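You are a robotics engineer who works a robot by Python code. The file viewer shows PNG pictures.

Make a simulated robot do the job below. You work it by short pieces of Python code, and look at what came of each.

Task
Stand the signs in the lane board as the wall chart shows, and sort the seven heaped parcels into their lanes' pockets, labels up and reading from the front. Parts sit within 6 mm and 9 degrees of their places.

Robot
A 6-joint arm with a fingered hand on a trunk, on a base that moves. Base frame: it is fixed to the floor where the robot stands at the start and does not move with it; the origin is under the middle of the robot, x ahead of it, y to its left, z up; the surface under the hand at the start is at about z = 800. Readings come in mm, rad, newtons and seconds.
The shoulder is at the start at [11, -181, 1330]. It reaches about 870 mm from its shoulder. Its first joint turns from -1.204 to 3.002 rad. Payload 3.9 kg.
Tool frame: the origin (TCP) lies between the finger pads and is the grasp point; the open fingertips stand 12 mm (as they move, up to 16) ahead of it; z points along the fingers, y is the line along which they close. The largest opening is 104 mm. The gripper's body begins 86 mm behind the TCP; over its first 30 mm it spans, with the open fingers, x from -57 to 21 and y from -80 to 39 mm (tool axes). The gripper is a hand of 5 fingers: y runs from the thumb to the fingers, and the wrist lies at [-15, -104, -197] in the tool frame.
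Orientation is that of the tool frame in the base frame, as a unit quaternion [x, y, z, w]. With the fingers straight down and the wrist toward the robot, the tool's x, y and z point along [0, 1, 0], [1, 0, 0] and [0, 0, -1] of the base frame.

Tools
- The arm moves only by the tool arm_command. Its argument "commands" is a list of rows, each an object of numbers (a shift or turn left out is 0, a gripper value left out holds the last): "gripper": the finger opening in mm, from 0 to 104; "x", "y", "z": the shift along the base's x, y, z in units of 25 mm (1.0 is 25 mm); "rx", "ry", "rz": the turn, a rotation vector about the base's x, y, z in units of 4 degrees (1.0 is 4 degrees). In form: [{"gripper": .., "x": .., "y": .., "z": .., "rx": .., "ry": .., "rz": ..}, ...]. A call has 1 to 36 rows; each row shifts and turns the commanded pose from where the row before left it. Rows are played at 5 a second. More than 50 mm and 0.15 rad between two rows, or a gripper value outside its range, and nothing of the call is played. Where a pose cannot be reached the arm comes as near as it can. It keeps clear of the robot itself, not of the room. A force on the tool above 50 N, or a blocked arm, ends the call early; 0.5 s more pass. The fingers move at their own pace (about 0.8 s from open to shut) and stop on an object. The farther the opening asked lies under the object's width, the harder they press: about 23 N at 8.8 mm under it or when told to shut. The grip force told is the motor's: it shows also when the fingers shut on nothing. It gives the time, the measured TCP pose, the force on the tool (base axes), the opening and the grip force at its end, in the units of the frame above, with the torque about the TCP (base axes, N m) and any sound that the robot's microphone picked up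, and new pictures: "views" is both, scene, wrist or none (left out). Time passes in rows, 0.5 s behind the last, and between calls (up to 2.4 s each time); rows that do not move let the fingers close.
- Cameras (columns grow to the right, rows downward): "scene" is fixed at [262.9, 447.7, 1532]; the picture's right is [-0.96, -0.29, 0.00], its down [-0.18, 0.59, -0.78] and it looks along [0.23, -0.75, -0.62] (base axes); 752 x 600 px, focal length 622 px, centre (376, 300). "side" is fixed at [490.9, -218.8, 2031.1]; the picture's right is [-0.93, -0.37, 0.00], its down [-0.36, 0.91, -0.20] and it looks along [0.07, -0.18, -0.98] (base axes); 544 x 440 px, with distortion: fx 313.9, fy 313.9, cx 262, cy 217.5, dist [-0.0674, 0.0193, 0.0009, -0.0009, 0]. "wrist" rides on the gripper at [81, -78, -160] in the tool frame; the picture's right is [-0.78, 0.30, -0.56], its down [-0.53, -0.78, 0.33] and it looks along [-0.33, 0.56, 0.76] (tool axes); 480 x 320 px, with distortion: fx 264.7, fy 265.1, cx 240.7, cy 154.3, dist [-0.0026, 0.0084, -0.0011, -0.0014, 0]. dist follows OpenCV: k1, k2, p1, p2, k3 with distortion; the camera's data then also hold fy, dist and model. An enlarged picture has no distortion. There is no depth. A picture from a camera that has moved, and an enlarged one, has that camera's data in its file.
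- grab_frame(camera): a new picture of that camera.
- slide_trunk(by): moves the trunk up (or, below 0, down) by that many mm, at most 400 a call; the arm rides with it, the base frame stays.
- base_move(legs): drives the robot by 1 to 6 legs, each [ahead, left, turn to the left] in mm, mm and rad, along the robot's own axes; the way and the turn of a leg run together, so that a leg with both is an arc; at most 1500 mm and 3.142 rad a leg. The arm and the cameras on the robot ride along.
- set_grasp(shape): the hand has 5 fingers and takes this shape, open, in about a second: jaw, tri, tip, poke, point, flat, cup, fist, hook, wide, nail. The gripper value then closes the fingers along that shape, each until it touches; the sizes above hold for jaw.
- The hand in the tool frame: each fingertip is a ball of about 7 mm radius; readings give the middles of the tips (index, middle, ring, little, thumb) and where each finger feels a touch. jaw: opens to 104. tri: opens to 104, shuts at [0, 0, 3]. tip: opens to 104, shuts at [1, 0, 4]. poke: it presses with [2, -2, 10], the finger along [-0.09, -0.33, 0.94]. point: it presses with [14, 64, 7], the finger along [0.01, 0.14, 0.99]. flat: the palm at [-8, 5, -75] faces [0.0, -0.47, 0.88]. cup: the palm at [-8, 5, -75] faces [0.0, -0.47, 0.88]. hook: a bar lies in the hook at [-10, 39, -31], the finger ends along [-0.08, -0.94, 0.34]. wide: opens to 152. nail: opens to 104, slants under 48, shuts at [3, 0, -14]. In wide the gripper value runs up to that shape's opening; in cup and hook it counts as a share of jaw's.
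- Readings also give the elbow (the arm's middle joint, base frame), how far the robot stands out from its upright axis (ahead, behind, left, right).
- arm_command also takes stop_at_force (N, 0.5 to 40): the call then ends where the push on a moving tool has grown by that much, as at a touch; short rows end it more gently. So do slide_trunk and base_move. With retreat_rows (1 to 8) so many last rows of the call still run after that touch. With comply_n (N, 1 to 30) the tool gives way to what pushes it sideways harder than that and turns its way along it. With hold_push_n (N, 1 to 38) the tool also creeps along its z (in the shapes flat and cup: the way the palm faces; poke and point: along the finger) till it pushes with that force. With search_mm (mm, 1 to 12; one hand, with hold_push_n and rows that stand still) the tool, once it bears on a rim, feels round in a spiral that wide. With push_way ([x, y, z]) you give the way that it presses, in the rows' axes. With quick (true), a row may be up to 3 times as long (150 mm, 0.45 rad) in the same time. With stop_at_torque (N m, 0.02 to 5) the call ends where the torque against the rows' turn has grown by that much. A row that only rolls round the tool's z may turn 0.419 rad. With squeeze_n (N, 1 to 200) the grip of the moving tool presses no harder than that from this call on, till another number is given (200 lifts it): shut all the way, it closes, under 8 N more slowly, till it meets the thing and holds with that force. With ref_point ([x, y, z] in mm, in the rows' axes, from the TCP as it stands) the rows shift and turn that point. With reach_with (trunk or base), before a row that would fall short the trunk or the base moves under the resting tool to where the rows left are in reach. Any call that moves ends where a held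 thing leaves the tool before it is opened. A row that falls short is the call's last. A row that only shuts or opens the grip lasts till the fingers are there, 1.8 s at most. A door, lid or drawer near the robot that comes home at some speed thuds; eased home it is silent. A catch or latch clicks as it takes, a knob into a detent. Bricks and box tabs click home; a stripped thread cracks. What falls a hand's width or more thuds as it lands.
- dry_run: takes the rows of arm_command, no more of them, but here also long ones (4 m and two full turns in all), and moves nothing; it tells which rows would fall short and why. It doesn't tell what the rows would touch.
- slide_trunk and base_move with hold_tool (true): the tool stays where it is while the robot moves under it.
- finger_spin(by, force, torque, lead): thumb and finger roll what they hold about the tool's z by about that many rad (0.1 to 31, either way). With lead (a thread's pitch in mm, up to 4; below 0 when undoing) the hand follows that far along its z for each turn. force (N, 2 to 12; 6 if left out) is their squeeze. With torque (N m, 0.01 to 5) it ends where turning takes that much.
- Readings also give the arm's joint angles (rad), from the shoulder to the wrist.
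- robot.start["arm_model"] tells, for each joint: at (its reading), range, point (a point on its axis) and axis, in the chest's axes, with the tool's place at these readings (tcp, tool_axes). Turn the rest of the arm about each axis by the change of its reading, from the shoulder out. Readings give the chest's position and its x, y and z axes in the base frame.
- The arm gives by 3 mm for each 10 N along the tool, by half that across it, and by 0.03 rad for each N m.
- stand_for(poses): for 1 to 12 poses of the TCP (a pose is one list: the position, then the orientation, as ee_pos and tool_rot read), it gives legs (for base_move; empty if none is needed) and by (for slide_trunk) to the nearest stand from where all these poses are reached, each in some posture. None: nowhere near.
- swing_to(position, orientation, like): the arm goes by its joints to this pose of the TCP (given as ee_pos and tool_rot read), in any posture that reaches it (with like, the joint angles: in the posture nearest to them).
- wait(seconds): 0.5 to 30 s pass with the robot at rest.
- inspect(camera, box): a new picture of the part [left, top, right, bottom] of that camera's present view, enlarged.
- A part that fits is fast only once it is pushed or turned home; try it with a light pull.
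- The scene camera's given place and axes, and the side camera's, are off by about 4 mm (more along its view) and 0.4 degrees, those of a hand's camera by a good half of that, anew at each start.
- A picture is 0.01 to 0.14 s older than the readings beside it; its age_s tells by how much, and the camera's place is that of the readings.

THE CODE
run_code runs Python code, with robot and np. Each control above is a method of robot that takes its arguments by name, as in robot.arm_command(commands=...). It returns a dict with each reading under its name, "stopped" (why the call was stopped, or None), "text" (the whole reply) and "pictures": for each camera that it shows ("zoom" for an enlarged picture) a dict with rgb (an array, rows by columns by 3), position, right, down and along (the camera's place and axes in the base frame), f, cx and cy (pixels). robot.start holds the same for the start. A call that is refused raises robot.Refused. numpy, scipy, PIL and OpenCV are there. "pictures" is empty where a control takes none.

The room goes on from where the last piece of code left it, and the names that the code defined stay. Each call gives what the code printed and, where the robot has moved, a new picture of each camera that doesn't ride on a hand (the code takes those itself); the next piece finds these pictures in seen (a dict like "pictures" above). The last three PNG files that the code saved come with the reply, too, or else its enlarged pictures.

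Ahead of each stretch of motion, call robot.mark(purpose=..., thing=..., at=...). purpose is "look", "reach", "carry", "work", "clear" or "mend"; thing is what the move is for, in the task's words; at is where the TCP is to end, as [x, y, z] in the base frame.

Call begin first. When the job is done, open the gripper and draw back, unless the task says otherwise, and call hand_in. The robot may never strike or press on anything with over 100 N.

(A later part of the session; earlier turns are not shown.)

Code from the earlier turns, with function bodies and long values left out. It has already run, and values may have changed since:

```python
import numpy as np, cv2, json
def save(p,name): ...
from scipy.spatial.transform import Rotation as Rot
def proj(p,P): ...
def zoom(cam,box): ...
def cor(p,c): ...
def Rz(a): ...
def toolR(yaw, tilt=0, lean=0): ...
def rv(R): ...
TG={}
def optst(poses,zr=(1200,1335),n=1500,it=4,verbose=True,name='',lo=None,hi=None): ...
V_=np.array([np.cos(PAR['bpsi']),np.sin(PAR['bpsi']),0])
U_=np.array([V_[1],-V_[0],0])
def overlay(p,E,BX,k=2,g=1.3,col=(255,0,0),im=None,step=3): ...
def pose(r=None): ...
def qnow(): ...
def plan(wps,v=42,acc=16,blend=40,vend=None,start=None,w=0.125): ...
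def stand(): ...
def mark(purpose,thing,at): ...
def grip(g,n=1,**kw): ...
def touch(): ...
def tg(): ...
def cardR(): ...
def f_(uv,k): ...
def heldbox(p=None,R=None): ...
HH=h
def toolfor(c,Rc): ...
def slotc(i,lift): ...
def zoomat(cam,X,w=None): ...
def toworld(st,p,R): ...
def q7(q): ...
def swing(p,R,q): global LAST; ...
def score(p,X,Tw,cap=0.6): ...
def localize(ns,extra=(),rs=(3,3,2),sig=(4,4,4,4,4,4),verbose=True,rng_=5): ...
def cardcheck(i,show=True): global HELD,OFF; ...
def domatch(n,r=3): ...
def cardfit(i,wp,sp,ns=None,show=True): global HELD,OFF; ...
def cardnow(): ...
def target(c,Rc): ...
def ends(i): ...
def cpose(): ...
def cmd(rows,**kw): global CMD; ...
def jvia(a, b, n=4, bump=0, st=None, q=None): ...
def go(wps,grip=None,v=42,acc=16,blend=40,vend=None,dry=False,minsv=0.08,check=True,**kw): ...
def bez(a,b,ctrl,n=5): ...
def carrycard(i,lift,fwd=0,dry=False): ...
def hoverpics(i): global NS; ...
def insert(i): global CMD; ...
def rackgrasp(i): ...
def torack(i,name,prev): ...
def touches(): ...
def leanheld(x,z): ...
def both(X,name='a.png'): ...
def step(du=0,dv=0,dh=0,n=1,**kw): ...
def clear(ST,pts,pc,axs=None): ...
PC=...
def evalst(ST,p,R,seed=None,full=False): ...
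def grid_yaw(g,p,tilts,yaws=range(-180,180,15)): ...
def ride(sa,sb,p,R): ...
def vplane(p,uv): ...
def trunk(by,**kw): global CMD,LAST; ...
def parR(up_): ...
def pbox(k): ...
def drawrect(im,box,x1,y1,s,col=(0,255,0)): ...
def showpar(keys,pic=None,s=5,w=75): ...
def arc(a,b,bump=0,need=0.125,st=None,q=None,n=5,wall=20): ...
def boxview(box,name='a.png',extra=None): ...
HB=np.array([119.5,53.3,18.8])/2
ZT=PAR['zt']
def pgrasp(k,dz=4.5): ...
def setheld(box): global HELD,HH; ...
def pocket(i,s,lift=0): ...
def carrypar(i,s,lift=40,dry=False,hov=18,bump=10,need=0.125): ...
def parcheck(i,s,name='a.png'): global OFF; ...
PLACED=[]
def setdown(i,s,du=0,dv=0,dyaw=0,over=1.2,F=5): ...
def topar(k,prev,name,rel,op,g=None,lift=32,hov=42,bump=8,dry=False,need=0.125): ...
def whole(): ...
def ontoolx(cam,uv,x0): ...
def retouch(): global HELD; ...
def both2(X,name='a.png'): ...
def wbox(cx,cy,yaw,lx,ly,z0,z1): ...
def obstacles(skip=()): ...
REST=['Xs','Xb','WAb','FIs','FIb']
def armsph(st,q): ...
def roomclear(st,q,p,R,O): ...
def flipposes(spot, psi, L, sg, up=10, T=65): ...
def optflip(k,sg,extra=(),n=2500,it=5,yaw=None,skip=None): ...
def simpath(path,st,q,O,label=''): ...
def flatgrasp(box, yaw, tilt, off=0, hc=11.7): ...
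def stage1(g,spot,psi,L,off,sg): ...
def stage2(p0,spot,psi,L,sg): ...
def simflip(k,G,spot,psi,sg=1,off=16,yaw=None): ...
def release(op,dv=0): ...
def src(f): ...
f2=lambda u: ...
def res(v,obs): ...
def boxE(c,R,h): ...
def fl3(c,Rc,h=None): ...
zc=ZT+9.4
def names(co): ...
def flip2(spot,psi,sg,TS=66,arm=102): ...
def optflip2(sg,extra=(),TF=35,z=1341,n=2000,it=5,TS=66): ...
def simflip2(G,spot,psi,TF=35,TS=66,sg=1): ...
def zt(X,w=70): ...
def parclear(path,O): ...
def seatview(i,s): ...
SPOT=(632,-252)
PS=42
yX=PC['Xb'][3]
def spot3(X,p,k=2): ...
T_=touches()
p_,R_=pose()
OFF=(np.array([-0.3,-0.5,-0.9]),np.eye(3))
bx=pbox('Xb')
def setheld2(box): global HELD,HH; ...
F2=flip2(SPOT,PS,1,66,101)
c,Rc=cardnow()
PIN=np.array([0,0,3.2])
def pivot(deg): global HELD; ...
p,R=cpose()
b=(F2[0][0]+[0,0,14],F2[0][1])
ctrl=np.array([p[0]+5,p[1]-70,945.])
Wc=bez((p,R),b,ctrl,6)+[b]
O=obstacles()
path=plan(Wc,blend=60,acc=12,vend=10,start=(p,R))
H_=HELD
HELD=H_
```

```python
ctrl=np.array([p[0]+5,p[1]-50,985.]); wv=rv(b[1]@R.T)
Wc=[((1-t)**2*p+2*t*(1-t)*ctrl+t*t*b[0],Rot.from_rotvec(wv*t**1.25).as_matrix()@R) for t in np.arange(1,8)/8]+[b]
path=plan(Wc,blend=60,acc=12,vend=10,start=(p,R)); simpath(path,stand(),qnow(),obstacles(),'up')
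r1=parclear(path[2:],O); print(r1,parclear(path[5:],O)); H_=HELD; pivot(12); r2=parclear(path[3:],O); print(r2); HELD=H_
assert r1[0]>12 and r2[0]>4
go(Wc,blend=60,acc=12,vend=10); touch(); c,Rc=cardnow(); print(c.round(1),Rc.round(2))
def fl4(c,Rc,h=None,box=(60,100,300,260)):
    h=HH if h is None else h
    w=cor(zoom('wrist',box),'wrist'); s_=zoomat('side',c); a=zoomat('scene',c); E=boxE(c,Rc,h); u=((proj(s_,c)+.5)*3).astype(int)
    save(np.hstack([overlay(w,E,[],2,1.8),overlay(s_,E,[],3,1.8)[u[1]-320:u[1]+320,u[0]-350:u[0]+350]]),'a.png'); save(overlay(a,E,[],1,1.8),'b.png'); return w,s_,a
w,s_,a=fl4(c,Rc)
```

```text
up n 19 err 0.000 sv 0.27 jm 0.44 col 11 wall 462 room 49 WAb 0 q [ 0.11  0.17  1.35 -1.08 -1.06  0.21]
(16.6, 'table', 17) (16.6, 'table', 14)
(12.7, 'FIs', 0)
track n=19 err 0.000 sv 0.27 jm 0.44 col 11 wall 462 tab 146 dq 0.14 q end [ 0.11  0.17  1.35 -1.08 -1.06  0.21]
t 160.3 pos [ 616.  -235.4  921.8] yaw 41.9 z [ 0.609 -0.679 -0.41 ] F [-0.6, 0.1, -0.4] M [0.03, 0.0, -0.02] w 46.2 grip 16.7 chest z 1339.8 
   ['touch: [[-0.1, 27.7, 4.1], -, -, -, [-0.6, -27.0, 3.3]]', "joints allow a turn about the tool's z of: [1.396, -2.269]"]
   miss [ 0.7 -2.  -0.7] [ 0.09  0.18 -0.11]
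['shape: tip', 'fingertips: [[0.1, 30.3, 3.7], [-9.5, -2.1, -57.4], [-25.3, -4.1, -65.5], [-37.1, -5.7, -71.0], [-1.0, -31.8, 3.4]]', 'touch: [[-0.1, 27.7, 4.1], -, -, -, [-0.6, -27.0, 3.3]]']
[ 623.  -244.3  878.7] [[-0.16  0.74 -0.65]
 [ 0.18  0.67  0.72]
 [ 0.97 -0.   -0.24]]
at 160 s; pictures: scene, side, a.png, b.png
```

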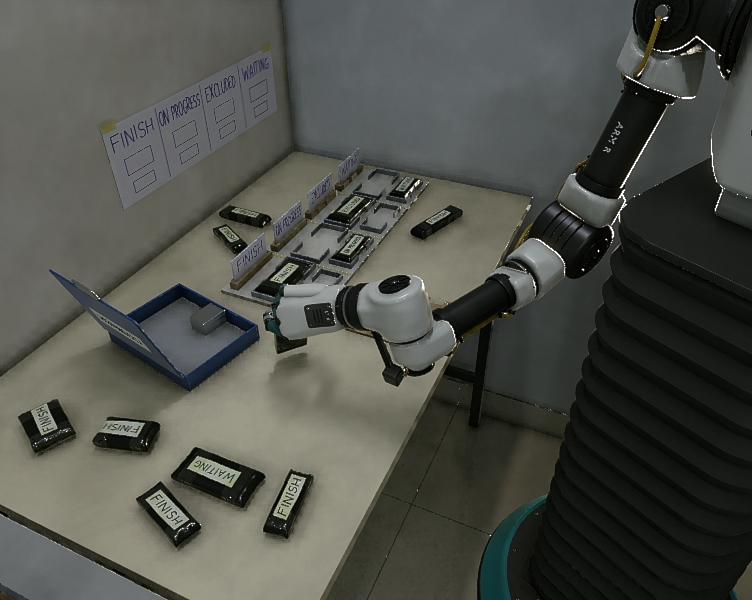

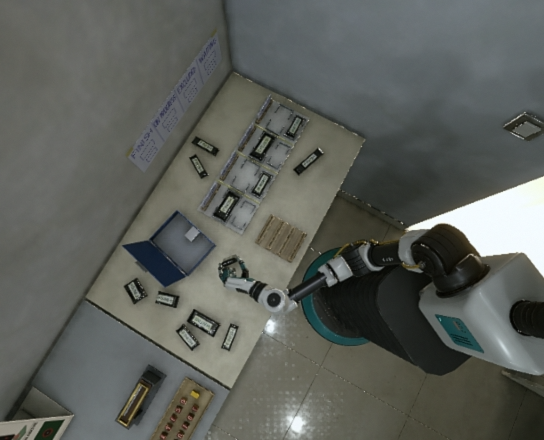

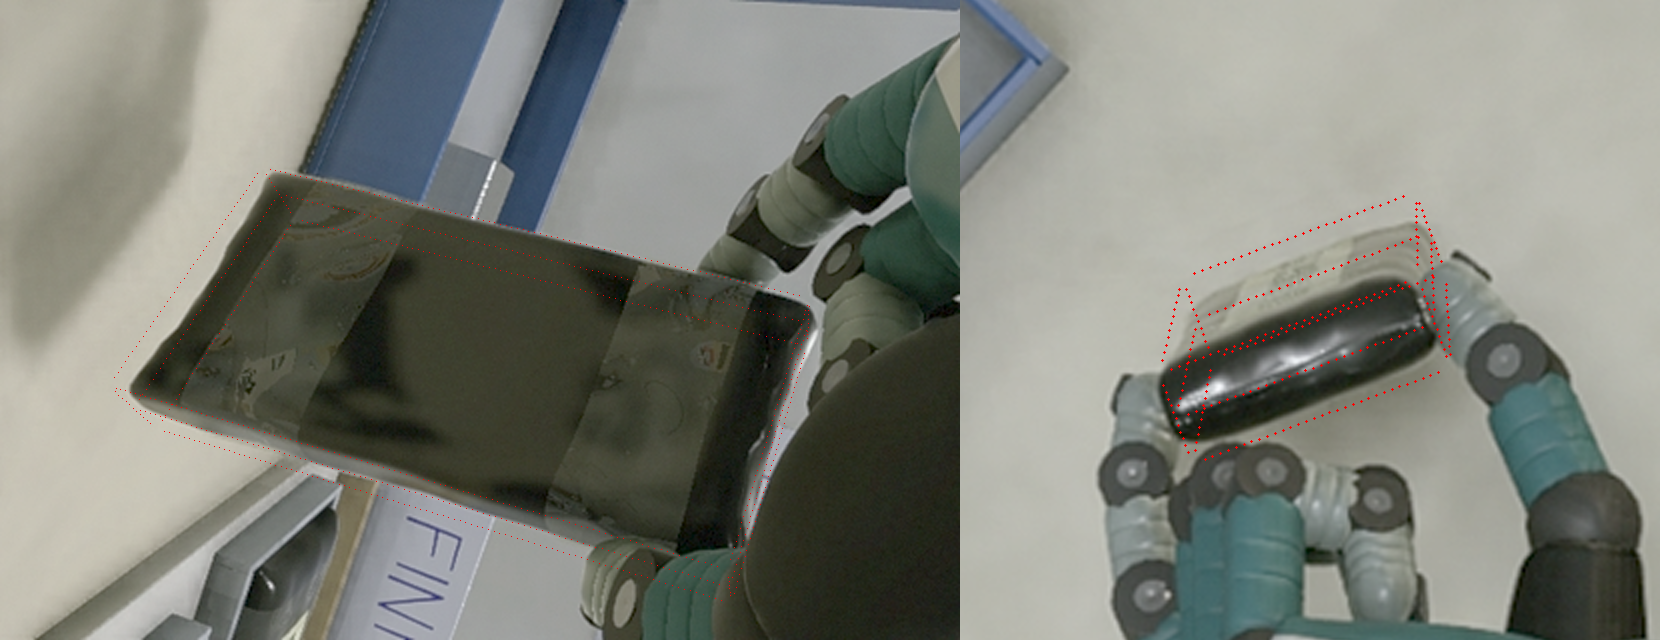

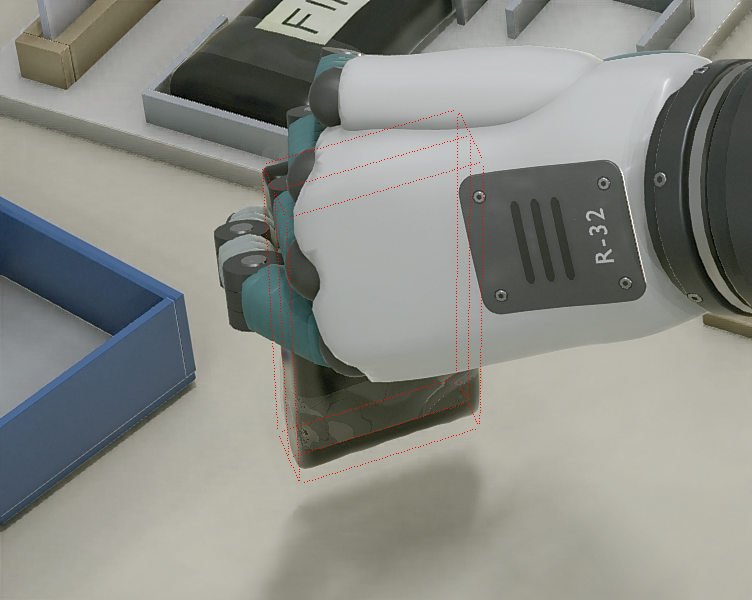

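```python
cmd([dict(z=-5/25)]*3+[dict(z=-2.5/25)]*2,stop_at_force=1.5); touch()
p,R=cpose(); pin0=p+OFF[0]+R@PIN; print('pinch height',pin0[2]-ZT, 9.4+92*np.cos(np.radians(14))+0.4)
xh=toolR(PS)[:,0]; th0=np.radians(14); rad=(pin0[2]-ZT-9.4-0.4)/np.cos(th0); print(rad)
Wl=[]
for d_ in np.linspace(14,90,13)[1:]:
    th=np.radians(d_); Rh=toolR(PS,np.interp(d_,[28,90],[66,14]))
    x=1.06*(rad*(np.sin(th)-np.sin(th0))+9.4*(th-th0)); h=9.4+rad*np.cos(th)+1.8*np.sin(th)+1.2*(d_-14)/76
    Wl.append((np.array([pin0[0],pin0[1],ZT])+xh*x+[0,0,h]-Rh@PIN-OFF[0],Rh))
path=plan(Wl,blend=5,v=22,acc=7,vend=6,start=(p,R)); simpath(path,stand(),qnow(),obstacles(),'lay'); print(np.array([x[0] for x in path]).round(1))
w,s_,a=fl4(*cardnow())
```

```text
t 161.7 pos [ 615.2 -234.7  901.4] yaw 41.8 z [ 0.608 -0.681 -0.408] F [-0.1, -0.5, -0.7] M [0.0, 0.03, 0.0] w 46.2 grip 16.3 chest z 1339.8 
   ['touch: [[-0.3, 26.1, 4.7], -, -, -, [-0.8, -26.8, 2.9]]', "joints allow a turn about the tool's z of: [1.396, -2.269]"]
['shape: tip', 'fingertips: [[0.1, 30.3, 3.7], [-9.5, -2.1, -57.4], [-25.3, -4.1, -65.5], [-37.1, -5.7, -71.0], [-1.0, -31.8, 3.4]]', 'touch: [[-0.3, 26.1, 4.7], -, -, -, [-0.8, -26.8, 2.9]]']
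pinch height 97.79844274215748 99.06720681739169
90.6923944516341
lay n 18 err 0.000 sv 0.36 jm 0.49 col -5 wall 442 room 20 table 0 q [ 0.08  0.23  1.48 -0.15 -0.98  0.24]
[[ 615.3 -233.4  902.5]
 [ 610.9 -228.6  901. ]
 [ 602.4 -219.1  897.2]
 [ 595.2 -211.2  892.7]
 [ 590.5 -205.9  889. ]
 [ 586.3 -201.3  885.3]
 [ 582.4 -196.9  881. ]
 [ 578.7 -192.8  876.4]
 [ 575.3 -189.   871.5]
 [ 572.2 -185.5  866.2]
 [ 569.4 -182.5  860.6]
 [ 566.9 -179.6  854.9]
 [ 564.7 -177.2  848.8]
 [ 562.9 -175.2  842.6]
 [ 561.4 -173.6  836.2]
 [ 560.2 -172.3  829.7]
 [ 559.6 -171.6  824.4]
 [ 559.3 -171.2  820.8]
 [ 559.1 -171.   819. ]]
at 162 s; pictures: scene, side, a.png, b.png
```

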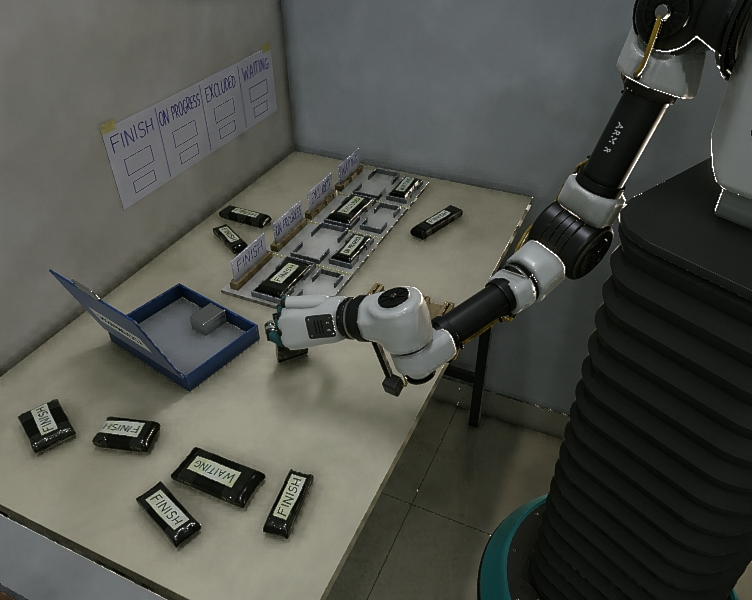

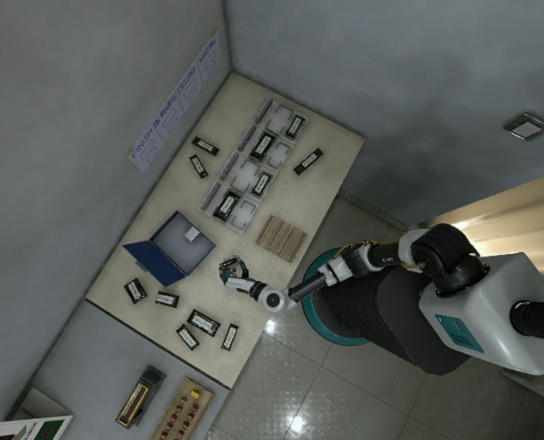

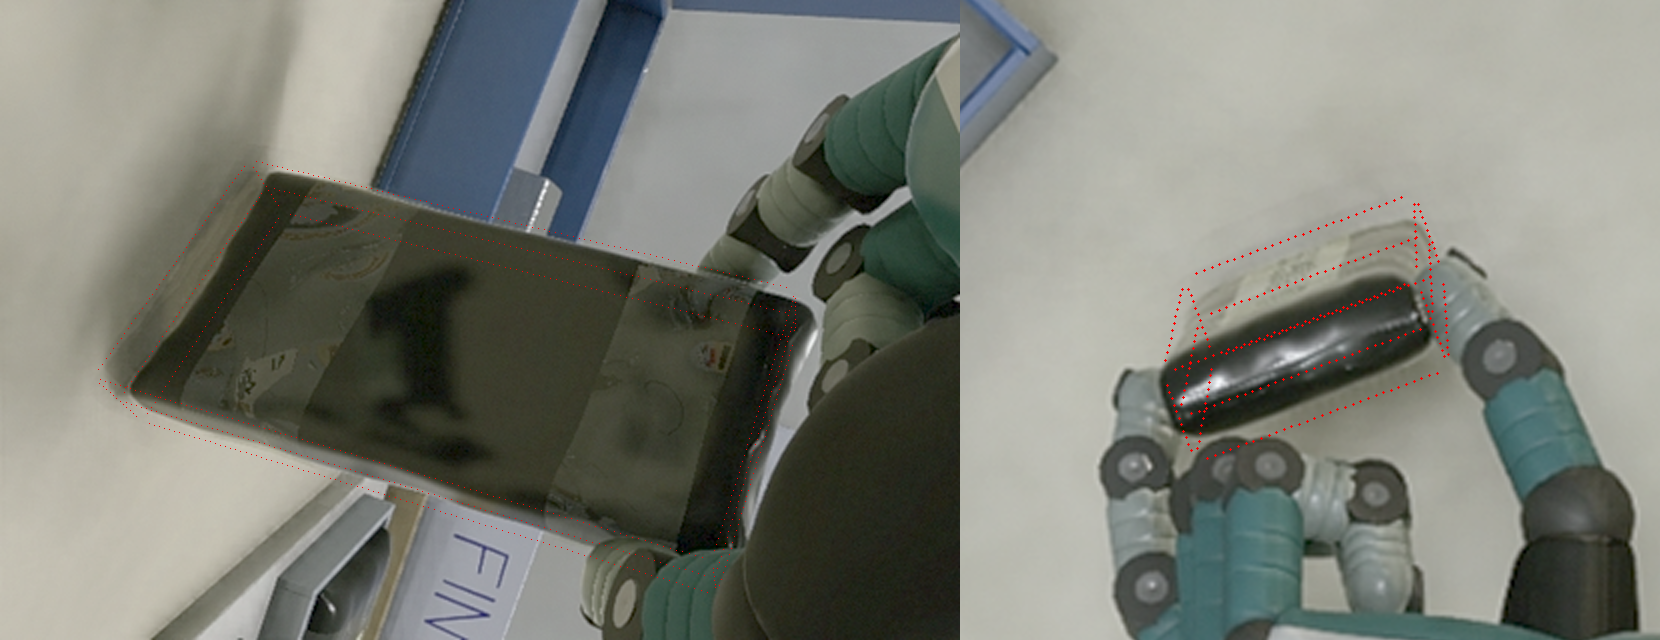

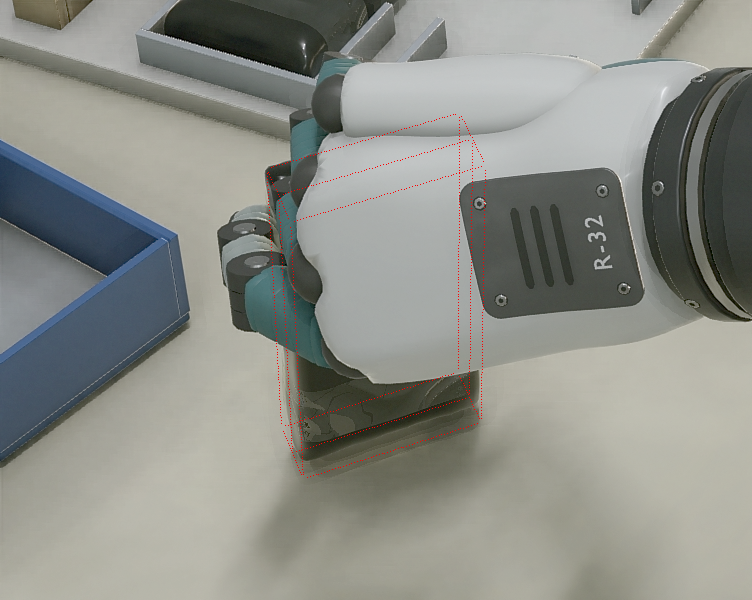

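```python
rad=89.0; Wl=[]
for d_ in np.linspace(14,90,13)[1:]:
    th=np.radians(d_); Rh=toolR(PS,np.interp(d_,[28,90],[66,14]))
    x=1.06*(rad*(np.sin(th)-np.sin(th0))+9.4*(th-th0)); h=9.4+rad*np.cos(th)+1.8*np.sin(th)+1.6*(d_-14)/76
    Wl.append((np.array([pin0[0],pin0[1],ZT])+xh*x+[0,0,h]-Rh@PIN-OFF[0],Rh))
mark('carry','big face-down parcel (turn it over on the table)',Wl[-1][0])
go(Wl,blend=5,v=22,acc=7,vend=6,squeeze_n=10); touch()
p,R=pose(); c1=p+OFF[0]+R@PIN-xh*39; c1[2]=zc; bx=(c1,parR(PS),HB); boxview(bx)
```

```text
track n=18 err 0.000 sv 0.36 jm 0.49 col -4 wall 441 tab 123 dq 0.08 q end [ 0.08  0.23  1.48 -0.15 -0.98  0.24]
t 165.6 pos [ 560.2 -174.1  818.7] yaw 42.2 z [ 0.165 -0.177 -0.97 ] F [-0.4, -0.7, 0.5] M [-0.04, -0.05, -0.01] w 42.6 grip 9.6 chest z 1339.8 
   ['touch: [[0.0, 26.7, 3.8], -, -, -, [0.3, -27.1, 3.0]]', "joints allow a turn about the tool's z of: [2.094, -2.094]"]
   miss [ 0.2 -2.1 -0.7] [ 0.11 -0.13  0.21]
['shape: tip', 'fingertips: [[-0.2, 27.6, 4.6], [-9.5, -2.1, -57.4], [-25.3, -4.1, -65.5], [-37.1, -5.7, -71.0], [0.0, -29.2, 2.2]]', 'touch: [[0.0, 26.7, 3.8], -, -, -, [0.3, -27.1, 3.0]]']
at 166 s; pictures: scene, side, a.png
```

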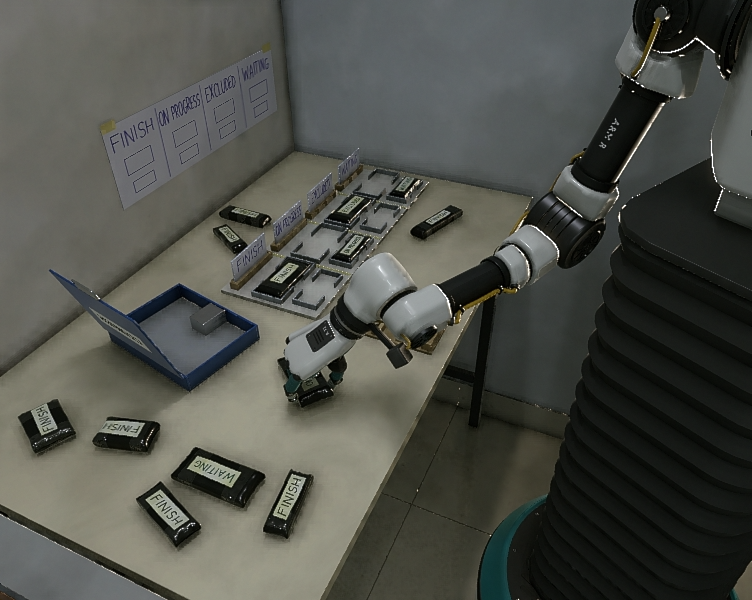

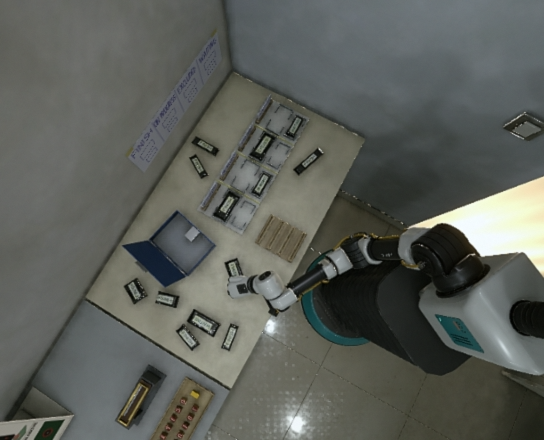

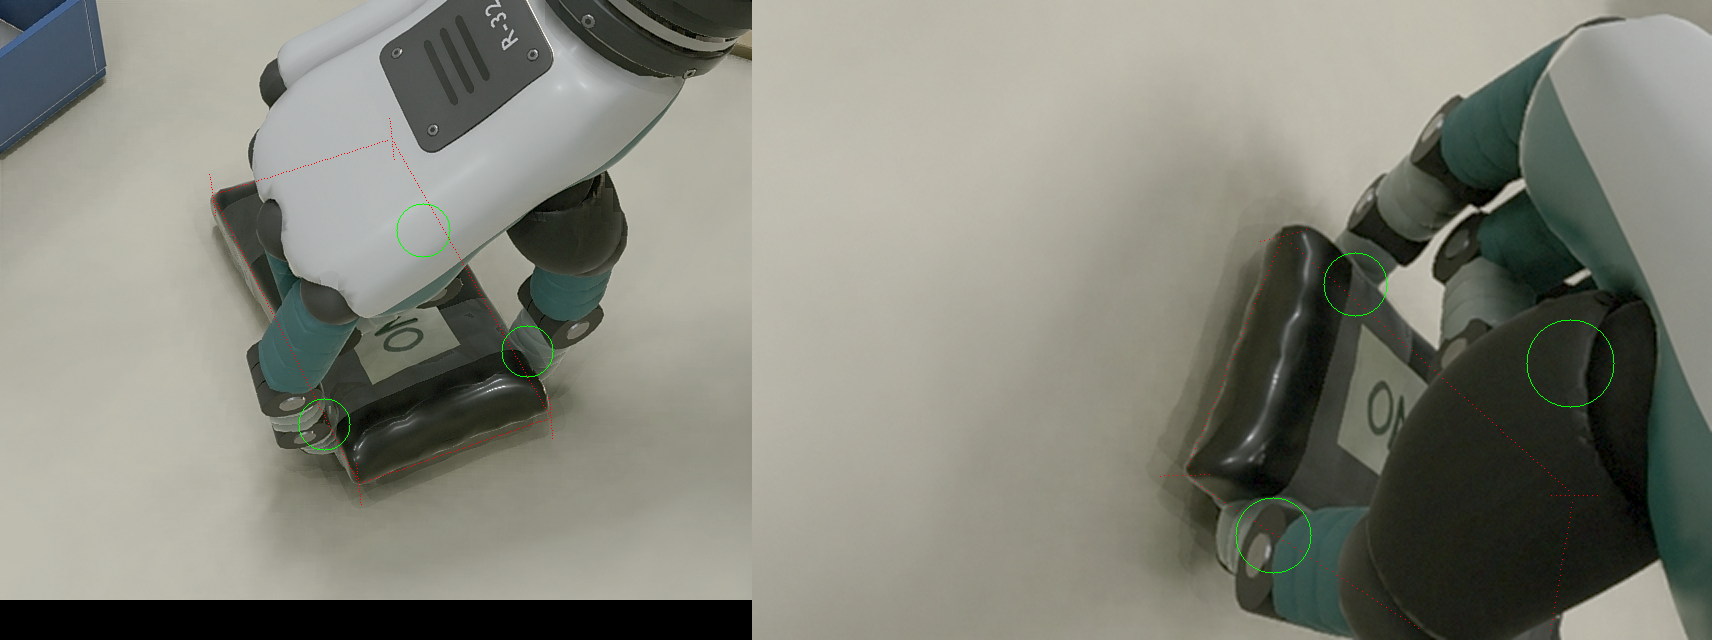

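```python
mark('clear','big ON PROGRESS parcel',pose()[0]-[0,0,2])
cmd([dict(z=-2.0/25),dict(gripper=68.)]); touch()
PC['OPb']=(c1[0],c1[1],zc,PS); boxview(pbox('OPb')); save(showpar(['OPb','WAb','FIs'],s=4),'b.png')
```

```text
t 167.1 pos [ 560.6 -173.7  817.4] yaw 42.2 z [ 0.165 -0.177 -0.97 ] F [0.0, 0.1, -0.4] M [0.01, 0.01, -0.01] w 70.2 grip 0.0 chest z 1339.8 
   ["joints allow a turn about the tool's z of: [2.094, -2.094]"]
['shape: tip', 'fingertips: [[-0.4, 41.4, 3.5], [-8.6, -4.4, -47.5], [-25.8, -6.7, -57.3], [-36.0, -9.3, -62.2], [0.5, -43.0, 2.6]]']
at 167 s; pictures: scene, side, a.png, b.png
```

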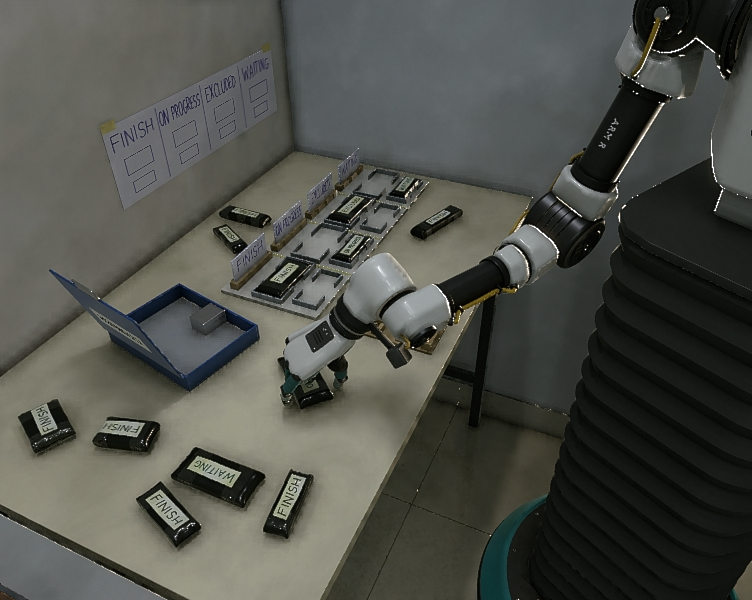

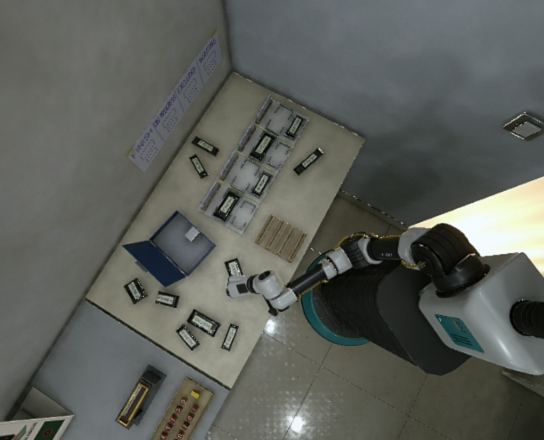

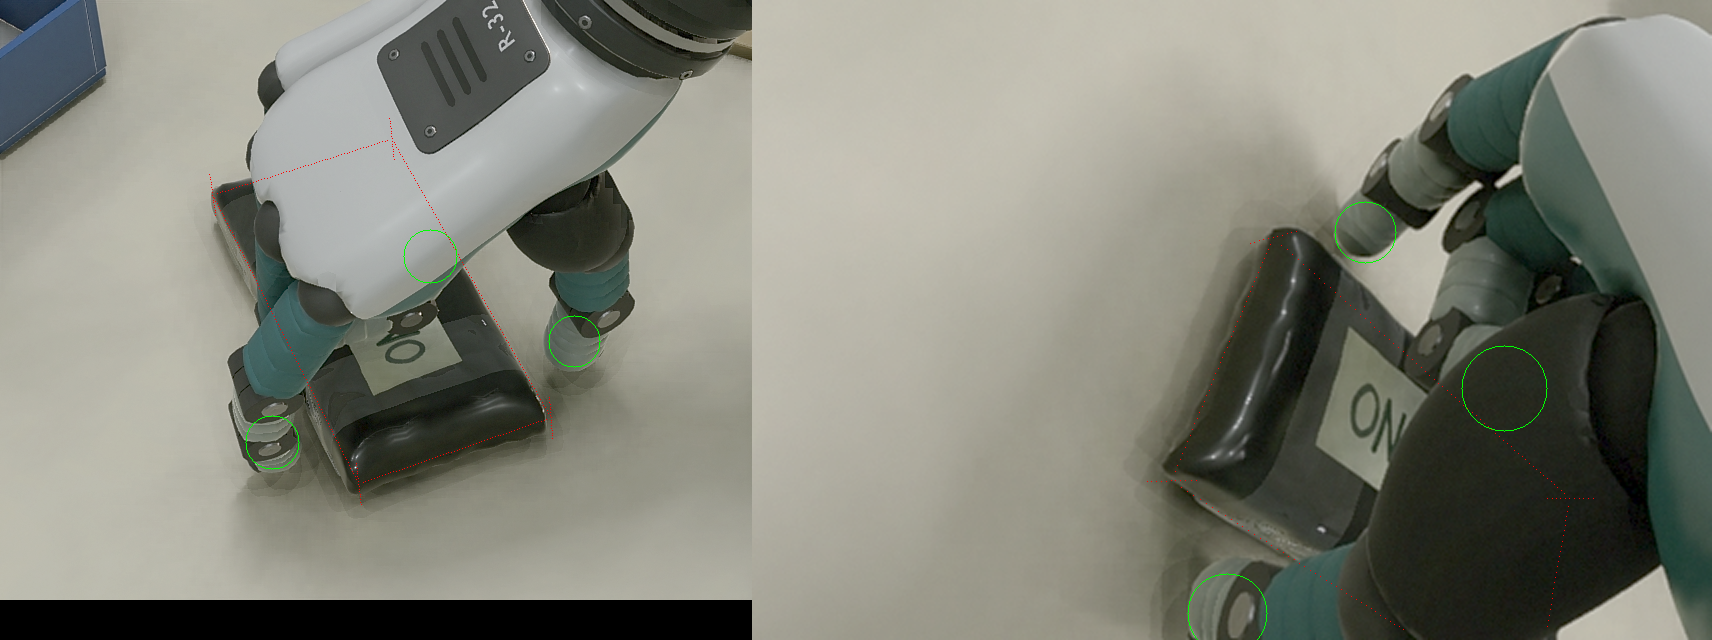

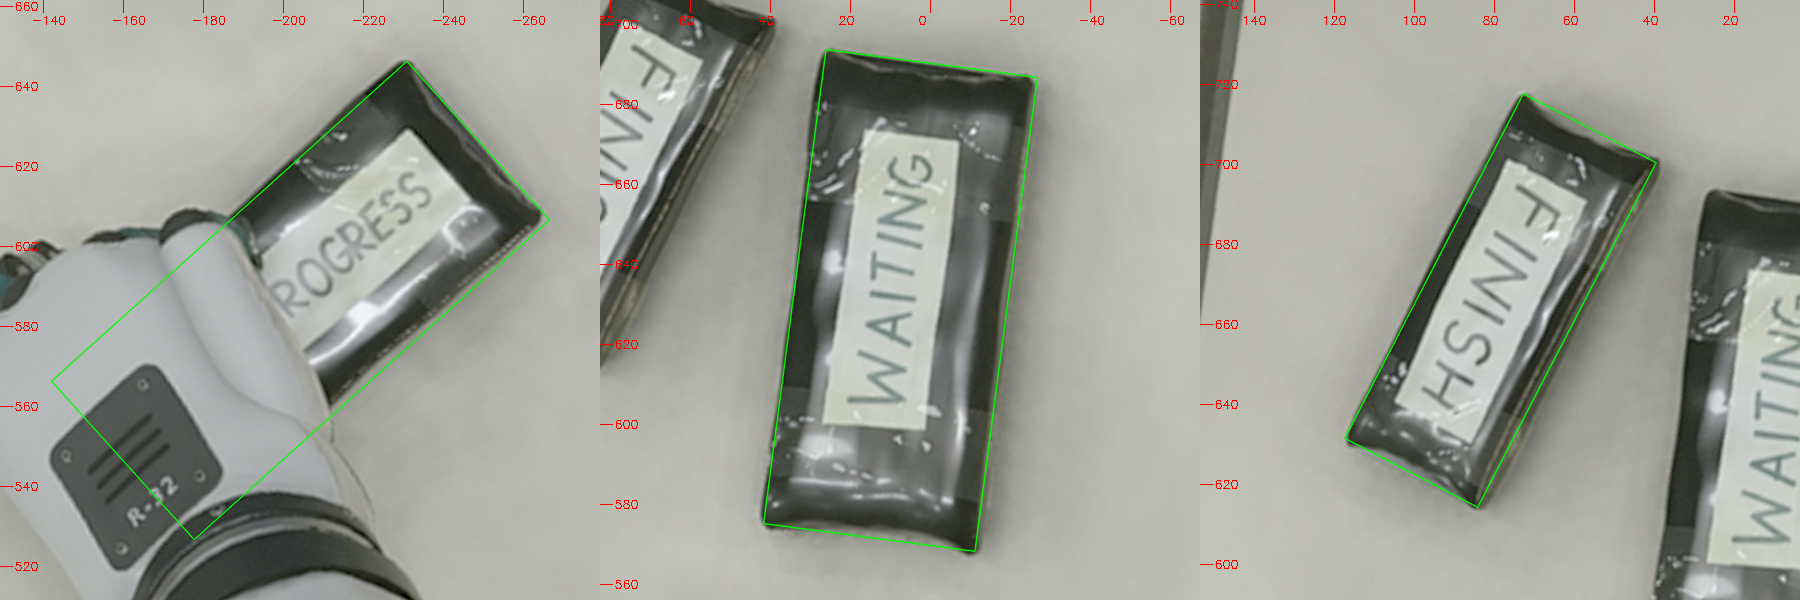

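```python
c1=c1+0.6*xh+0.8*toolR(PS)[:,1]; PC['OPb']=(c1[0],c1[1],zc,PS)
g=(np.array([c1[0],c1[1],zc+4.8])-[-0.3,-0.5,0],toolR(PS)); p,R=cpose()
mark('reach','big ON PROGRESS parcel',g[0])
go([((p+g[0])/2+[0,0,4],toolR(PS,7)),g],blend=20,acc=12,vend=9)
grip(0,squeeze_n=15); touch(); setheld2(pbox('OPb')); print(HELD[0].round(1))
t0=target(pocket(1,'b',0),cardR()); p,R=cpose(); a0=(p+[0,0,42],R); b=(t0[0]+[0,0,42],t0[1])
Wc=[a0]+arc(a0,b,bump=8)+[b,(t0[0]+[0,0,18],t0[1])]; BL=[16]+[60]*5+[14]
O=obstacles(); O.update({'pl%d'%i:x for i,x in enumerate(PLACED)})
path=plan(Wc,blend=BL,acc=12,vend=9,start=cpose()); simpath(path[2:-1],stand(),qnow(),O,'carry'); print(parclear(path[3:-2],O)); print(np.array([x[0] for x in path]).round())
go(Wc+[t0],blend=BL+[3],acc=12,vend=9,dry=True); boxview(pbox('OPb'))
```

```text
track n=5 err 0.000 sv 0.41 jm 0.63 col 31 wall 393 tab 123 dq 0.14 q end [ 0.03  0.46  1.48  0.32 -0.89  0.24]
t 168.8 pos [ 587.  -203.3  818.1] yaw 42.1 z [ 0.003  0.003 -1.   ] F [0.9, 0.6, -0.2] M [0.0, -0.01, 0.01] w 70.2 grip 0.1 chest z 1341.3 
   ["joints allow a turn about the tool's z of: [2.269, -1.571]"]
   miss [-0.  -0.6  1.4] [ 0.16 -0.2   0.1 ]
t 170.6 pos [ 586.9 -203.3  818. ] yaw 42.1 z [ 0.003  0.001 -1.   ] F [0.4, 0.6, -0.6] M [-0.04, -0.02, 0.0] w 46.3 grip 15.1 chest z 1341.4 
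   ['mean force: [-0.09, -0.05, -0.04]', 'touch: [[0.0, 25.5, 3.7], -, -, -, [0.1, -28.0, 2.6]]', "joints allow a turn about the tool's z of: [2.269, -1.571]"]
['shape: tip', 'fingertips: [[-0.2, 30.0, 4.9], [-8.9, -3.6, -52.2], [-25.0, -7.2, -60.0], [-35.8, -7.3, -66.1], [-0.2, -32.7, 2.4]]', 'touch: [[0.0, 25.5, 3.7], -, -, -, [0.1, -28.0, 2.6]]']
[ 0.4 -1.2  5.2]
arc bow (1.05629047477166, 50)
carry n 12 err 0.000 sv 0.08 jm 0.28 col 76 wall 233 room 17 signs 0 q [-0.72  1.18  1.23  0.46 -0.43  1.53]
(21.8, 'board', 10)
[[ 587. -203.  817.]
 [ 587. -203.  828.]
 [ 588. -204.  850.]
 [ 601. -229.  861.]
 [ 620. -263.  865.]
 [ 636. -297.  867.]
 [ 651. -333.  869.]
 [ 664. -369.  871.]
 [ 676. -406.  872.]
 [ 685. -444.  872.]
 [ 693. -482.  872.]
 [ 699. -520.  871.]
 [ 703. -553.  869.]
 [ 705. -577.  867.]
 [ 705. -583.  852.]
 [ 705. -583.  844.]]
track n=15 err 0.000 sv 0.08 jm 0.27 col 68 wall 233 tab 123 dq 0.26 q end [-0.53  1.05  1.14  0.48 -0.46  1.3 ]
every row is in reach [0.41 0.42 0.43 0.43 0.4  0.35 0.3  0.25 0.21 0.16 0.12 0.09 0.08 0.13 0.16 0.17]
at 171 s; pictures: scene, side, a.png
```

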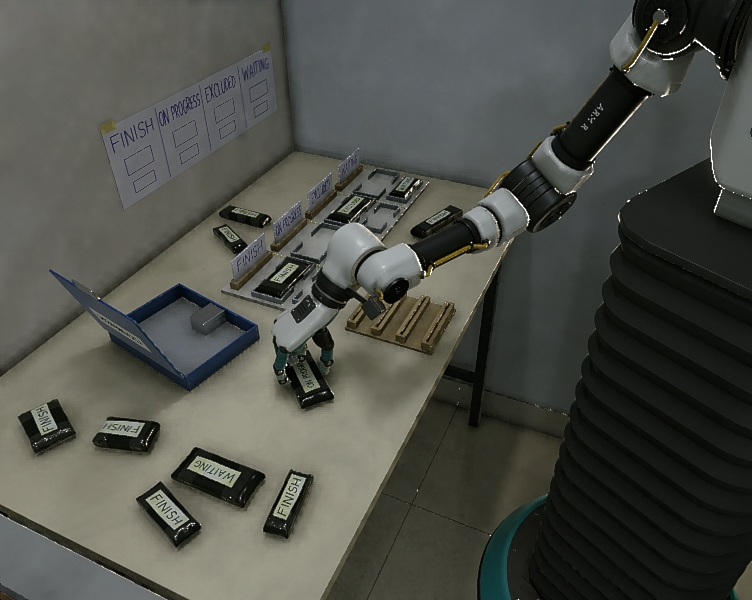

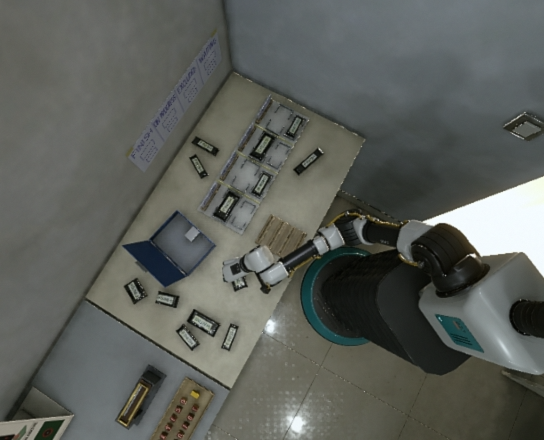

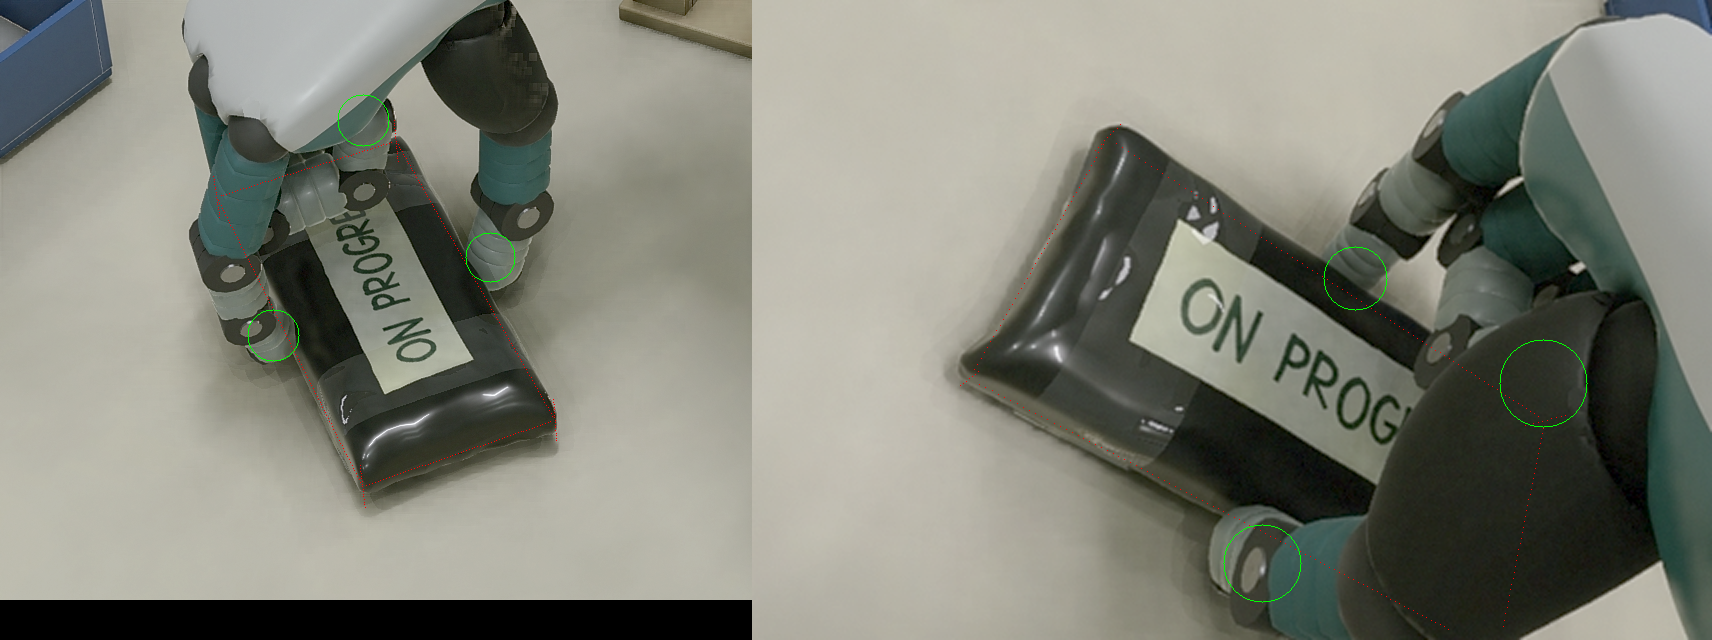

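```python
TG['FIs_r']=(pgrasp('FIs')[0],toolR(PC['FIs'][3]+180)); TG['WAb']=pgrasp('WAb'); TG['WAb_r']=(TG['WAb'][0],Rz(180)@TG['WAb'][1])
hb=lambda k,h=40:(TG[k][0]+[0,0,h],TG[k][1])
Z_=(1341,1341.1)
for nm,ks in (('big1+FIs+s0',[b,'big1','FIs_r','small0_r',hb('small0_r')]),('FIs+s0+WAb',['FIs_r','small0_r',hb('small0_r'),'WAb']),('all',[b,'FIs_r','small0_r','WAb']),('big1+FIs_r',[b,'FIs_r']),('big1+WAb',[b,'WAb']),('big3',['big3',hb('big3')]),('big3_r',['big3_r',hb('big3_r')]),('FIs+WAb',['FIs','WAb']),('FIs+s0',['FIs','small0',hb('small0')])):
    gg,sc=optst(ks,zr=Z_,name=nm,n=800)
```

```text
big1+FIs+s0 [([318.0, -232.0, 44.0, 1341.0], -0.07), ([319.0, -228.0, 44.0, 1341.0], -0.08), ([315.0, -202.0, 42.0, 1341.0], -0.09)]
FIs+s0+WAb [([269.0, -288.0, 52.0, 1341.0], 1.68), ([269.0, -265.0, 51.0, 1341.0], 1.62), ([265.0, -267.0, 51.0, 1341.0], 1.6)]
all [([290.0, -217.0, 35.0, 1341.0], 0.66), ([285.0, -215.0, 33.0, 1341.0], 0.63), ([291.0, -213.0, 35.0, 1341.0], 0.6)]
big1+FIs_r [([302.0, -145.0, 26.0, 1341.0], 1.7), ([308.0, -140.0, 26.0, 1341.0], 1.67), ([302.0, -150.0, 26.0, 1341.0], 1.65)]
big1+WAb [([317.0, -179.0, 27.0, 1341.0], 1.92), ([318.0, -169.0, 25.0, 1341.0], 1.89), ([313.0, -203.0, 30.0, 1341.0], 1.87)]
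big3 [([225.0, -392.0, -10.0, 1341.0], 1.8), ([228.0, -397.0, -10.0, 1341.0], 1.8), ([230.0, -401.0, -10.0, 1341.0], 1.8)]
big3_r [([225.0, -560.0, 55.0, 1341.0], 0.92), ([225.0, -560.0, 55.0, 1341.0], 0.91), ([225.0, -560.0, 54.0, 1341.0], 0.91)]
FIs+WAb [([298.0, 197.0, 19.0, 1341.0], 1.86), ([301.0, 200.0, 20.0, 1341.0], 1.84), ([306.0, 200.0, 21.0, 1341.0], 1.82)]
FIs+s0 [([292.0, 149.0, 17.0, 1341.0], 1.15), ([292.0, 155.0, 16.0, 1341.0], 1.09), ([295.0, 145.0, 20.0, 1341.0], 1.02)]
at 171 s; pictures: none, as the robot has not moved
```

```python
for hb_,dl,dv_ in ((25,55,0),(25,55,15),(24,45,8)):
    b1=(t0[0]-U_*dl-V_*dv_+[0,0,31],Rz(3)@t0[1]); b=(t0[0]+[0,0,hb_],t0[1])
    Wc=[a0]+bez(a0,b1,(a0[0]+b1[0])/2+[25,0,8],5)+[b1,b,(t0[0]+[0,0,18],t0[1])]; BL=[16]+[60]*5+[25,5]
    path=plan(Wc,blend=BL,acc=12,vend=7,start=cpose()); simpath(path[2:-1],stand(),qnow(),O,'carry'); print([parclear([x],O)[0] for x in path[3:]])
    go(Wc,blend=BL,acc=12,vend=7,dry=True)
```

```text
carry n 12 err 0.000 sv 0.14 jm 0.45 col 77 wall 234 room 16 signs 1 q [-0.7   1.17  1.23  0.47 -0.44  1.5 ]
[46.9, 26.2, 16.6, 16.8, 16.7, 16.2, 15.3, 13.9, 12.2, 9.9, 7.7, 5.4, 0.0]
track n=15 err 0.000 sv 0.14 jm 0.45 col 68 wall 234 tab 123 dq 0.14 q end [-0.65  1.13  1.21  0.47 -0.45  1.44]
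every row is in reach [0.41 0.42 0.43 0.43 0.4  0.36 0.32 0.28 0.24 0.21 0.19 0.18 0.16 0.14 0.14 0.15]
carry n 12 err 0.000 sv 0.14 jm 0.45 col 77 wall 233 room 16 signs 1 q [-0.7   1.17  1.23  0.46 -0.43  1.51]
[48.2, 25.9, 16.5, 16.8, 16.7, 16.2, 15.2, 13.7, 12.0, 9.7, 7.6, 5.4, 0.0]
track n=15 err 0.000 sv 0.14 jm 0.45 col 68 wall 233 tab 123 dq 0.15 q end [-0.65  1.13  1.21  0.47 -0.45  1.44]
every row is in reach [0.41 0.42 0.43 0.43 0.4  0.36 0.31 0.27 0.23 0.2  0.17 0.16 0.15 0.14 0.14 0.15]
carry n 12 err 0.000 sv 0.14 jm 0.46 col 77 wall 234 room 16 signs 1 q [-0.7   1.17  1.23  0.46 -0.44  1.5 ]
[48.1, 26.0, 16.5, 16.8, 16.7, 16.3, 15.4, 14.2, 12.7, 10.2, 7.4, 5.0, 0.0]
track n=15 err 0.000 sv 0.14 jm 0.46 col 68 wall 234 tab 123 dq 0.15 q end [-0.65  1.13  1.21  0.47 -0.45  1.44]
every row is in reach [0.41 0.42 0.43 0.43 0.4  0.36 0.31 0.27 0.23 0.2  0.17 0.16 0.15 0.14 0.14 0.15]
at 171 s; pictures: scene, side
```

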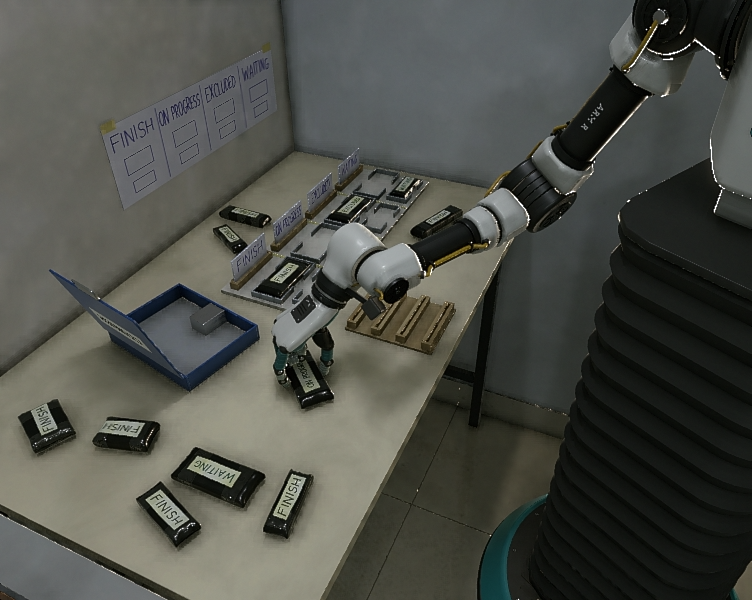

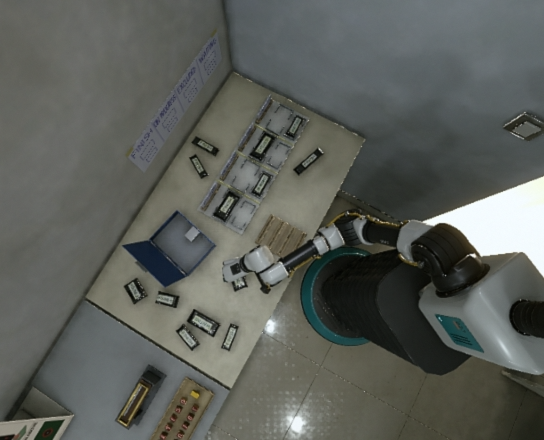

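```python
b1=(t0[0]-U_*55+[0,0,32],Rz(3)@t0[1]); b=(t0[0]+[0,0,25],t0[1])
Wc=[a0]+bez(a0,b1,(a0[0]+b1[0])/2+[20,0,10],5)+[b1,b,(t0[0]+[0,0,19],t0[1])]; BL=[16]+[60]*5+[25,5]
mark('carry','big ON PROGRESS parcel',t0[0])
go(Wc,blend=BL,acc=12,vend=7); touch()
def retouch2():
    global HELD
    t=touches(); cl=HELD[0].copy(); cl[1]=0.5*cl[1]+0.25*(t[0][1]+t[4][1]); HELD=(cl,HELD[1])
retouch2(); parcheck(1,'b')
```

```text
track n=15 err 0.000 sv 0.14 jm 0.45 col 68 wall 234 tab 123 dq 0.14 q end [-0.66  1.14  1.21  0.47 -0.44  1.45]
t 174.7 pos [ 705.2 -583.5  845.6] yaw -7.5 z [ 0.004  0.001 -1.   ] F [-0.7, -0.6, -0.4] M [-0.03, -0.03, -0.01] w 46.2 grip 14.7 chest z 1340.7 
   ['touch: [[0.1, 26.4, 3.3], -, -, -, [-0.3, -28.8, 2.9]]', "joints allow a turn about the tool's z of: [1.396, -0.349]"]
   miss [-0.2 -0.6  0.4] [ 0.14 -0.11  0.2 ]
['shape: tip', 'fingertips: [[-0.2, 30.0, 4.9], [-9.3, -2.6, -59.5], [-24.9, -5.2, -64.9], [-37.1, -5.8, -69.7], [-0.2, -32.7, 2.4]]', 'touch: [[0.1, 26.4, 3.3], -, -, -, [-0.3, -28.8, 2.9]]']
localize w19 n 1453 med 0.23 TCP offset [-0.3 -0.4  0.5] rot deg [ 0.06  0.1  -0.04]
parcel in pocket frame [ 0.6 -0.1 20.8] [-0.   0.2  0.2]
at 175 s; pictures: scene, side, a.png, b.png
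```

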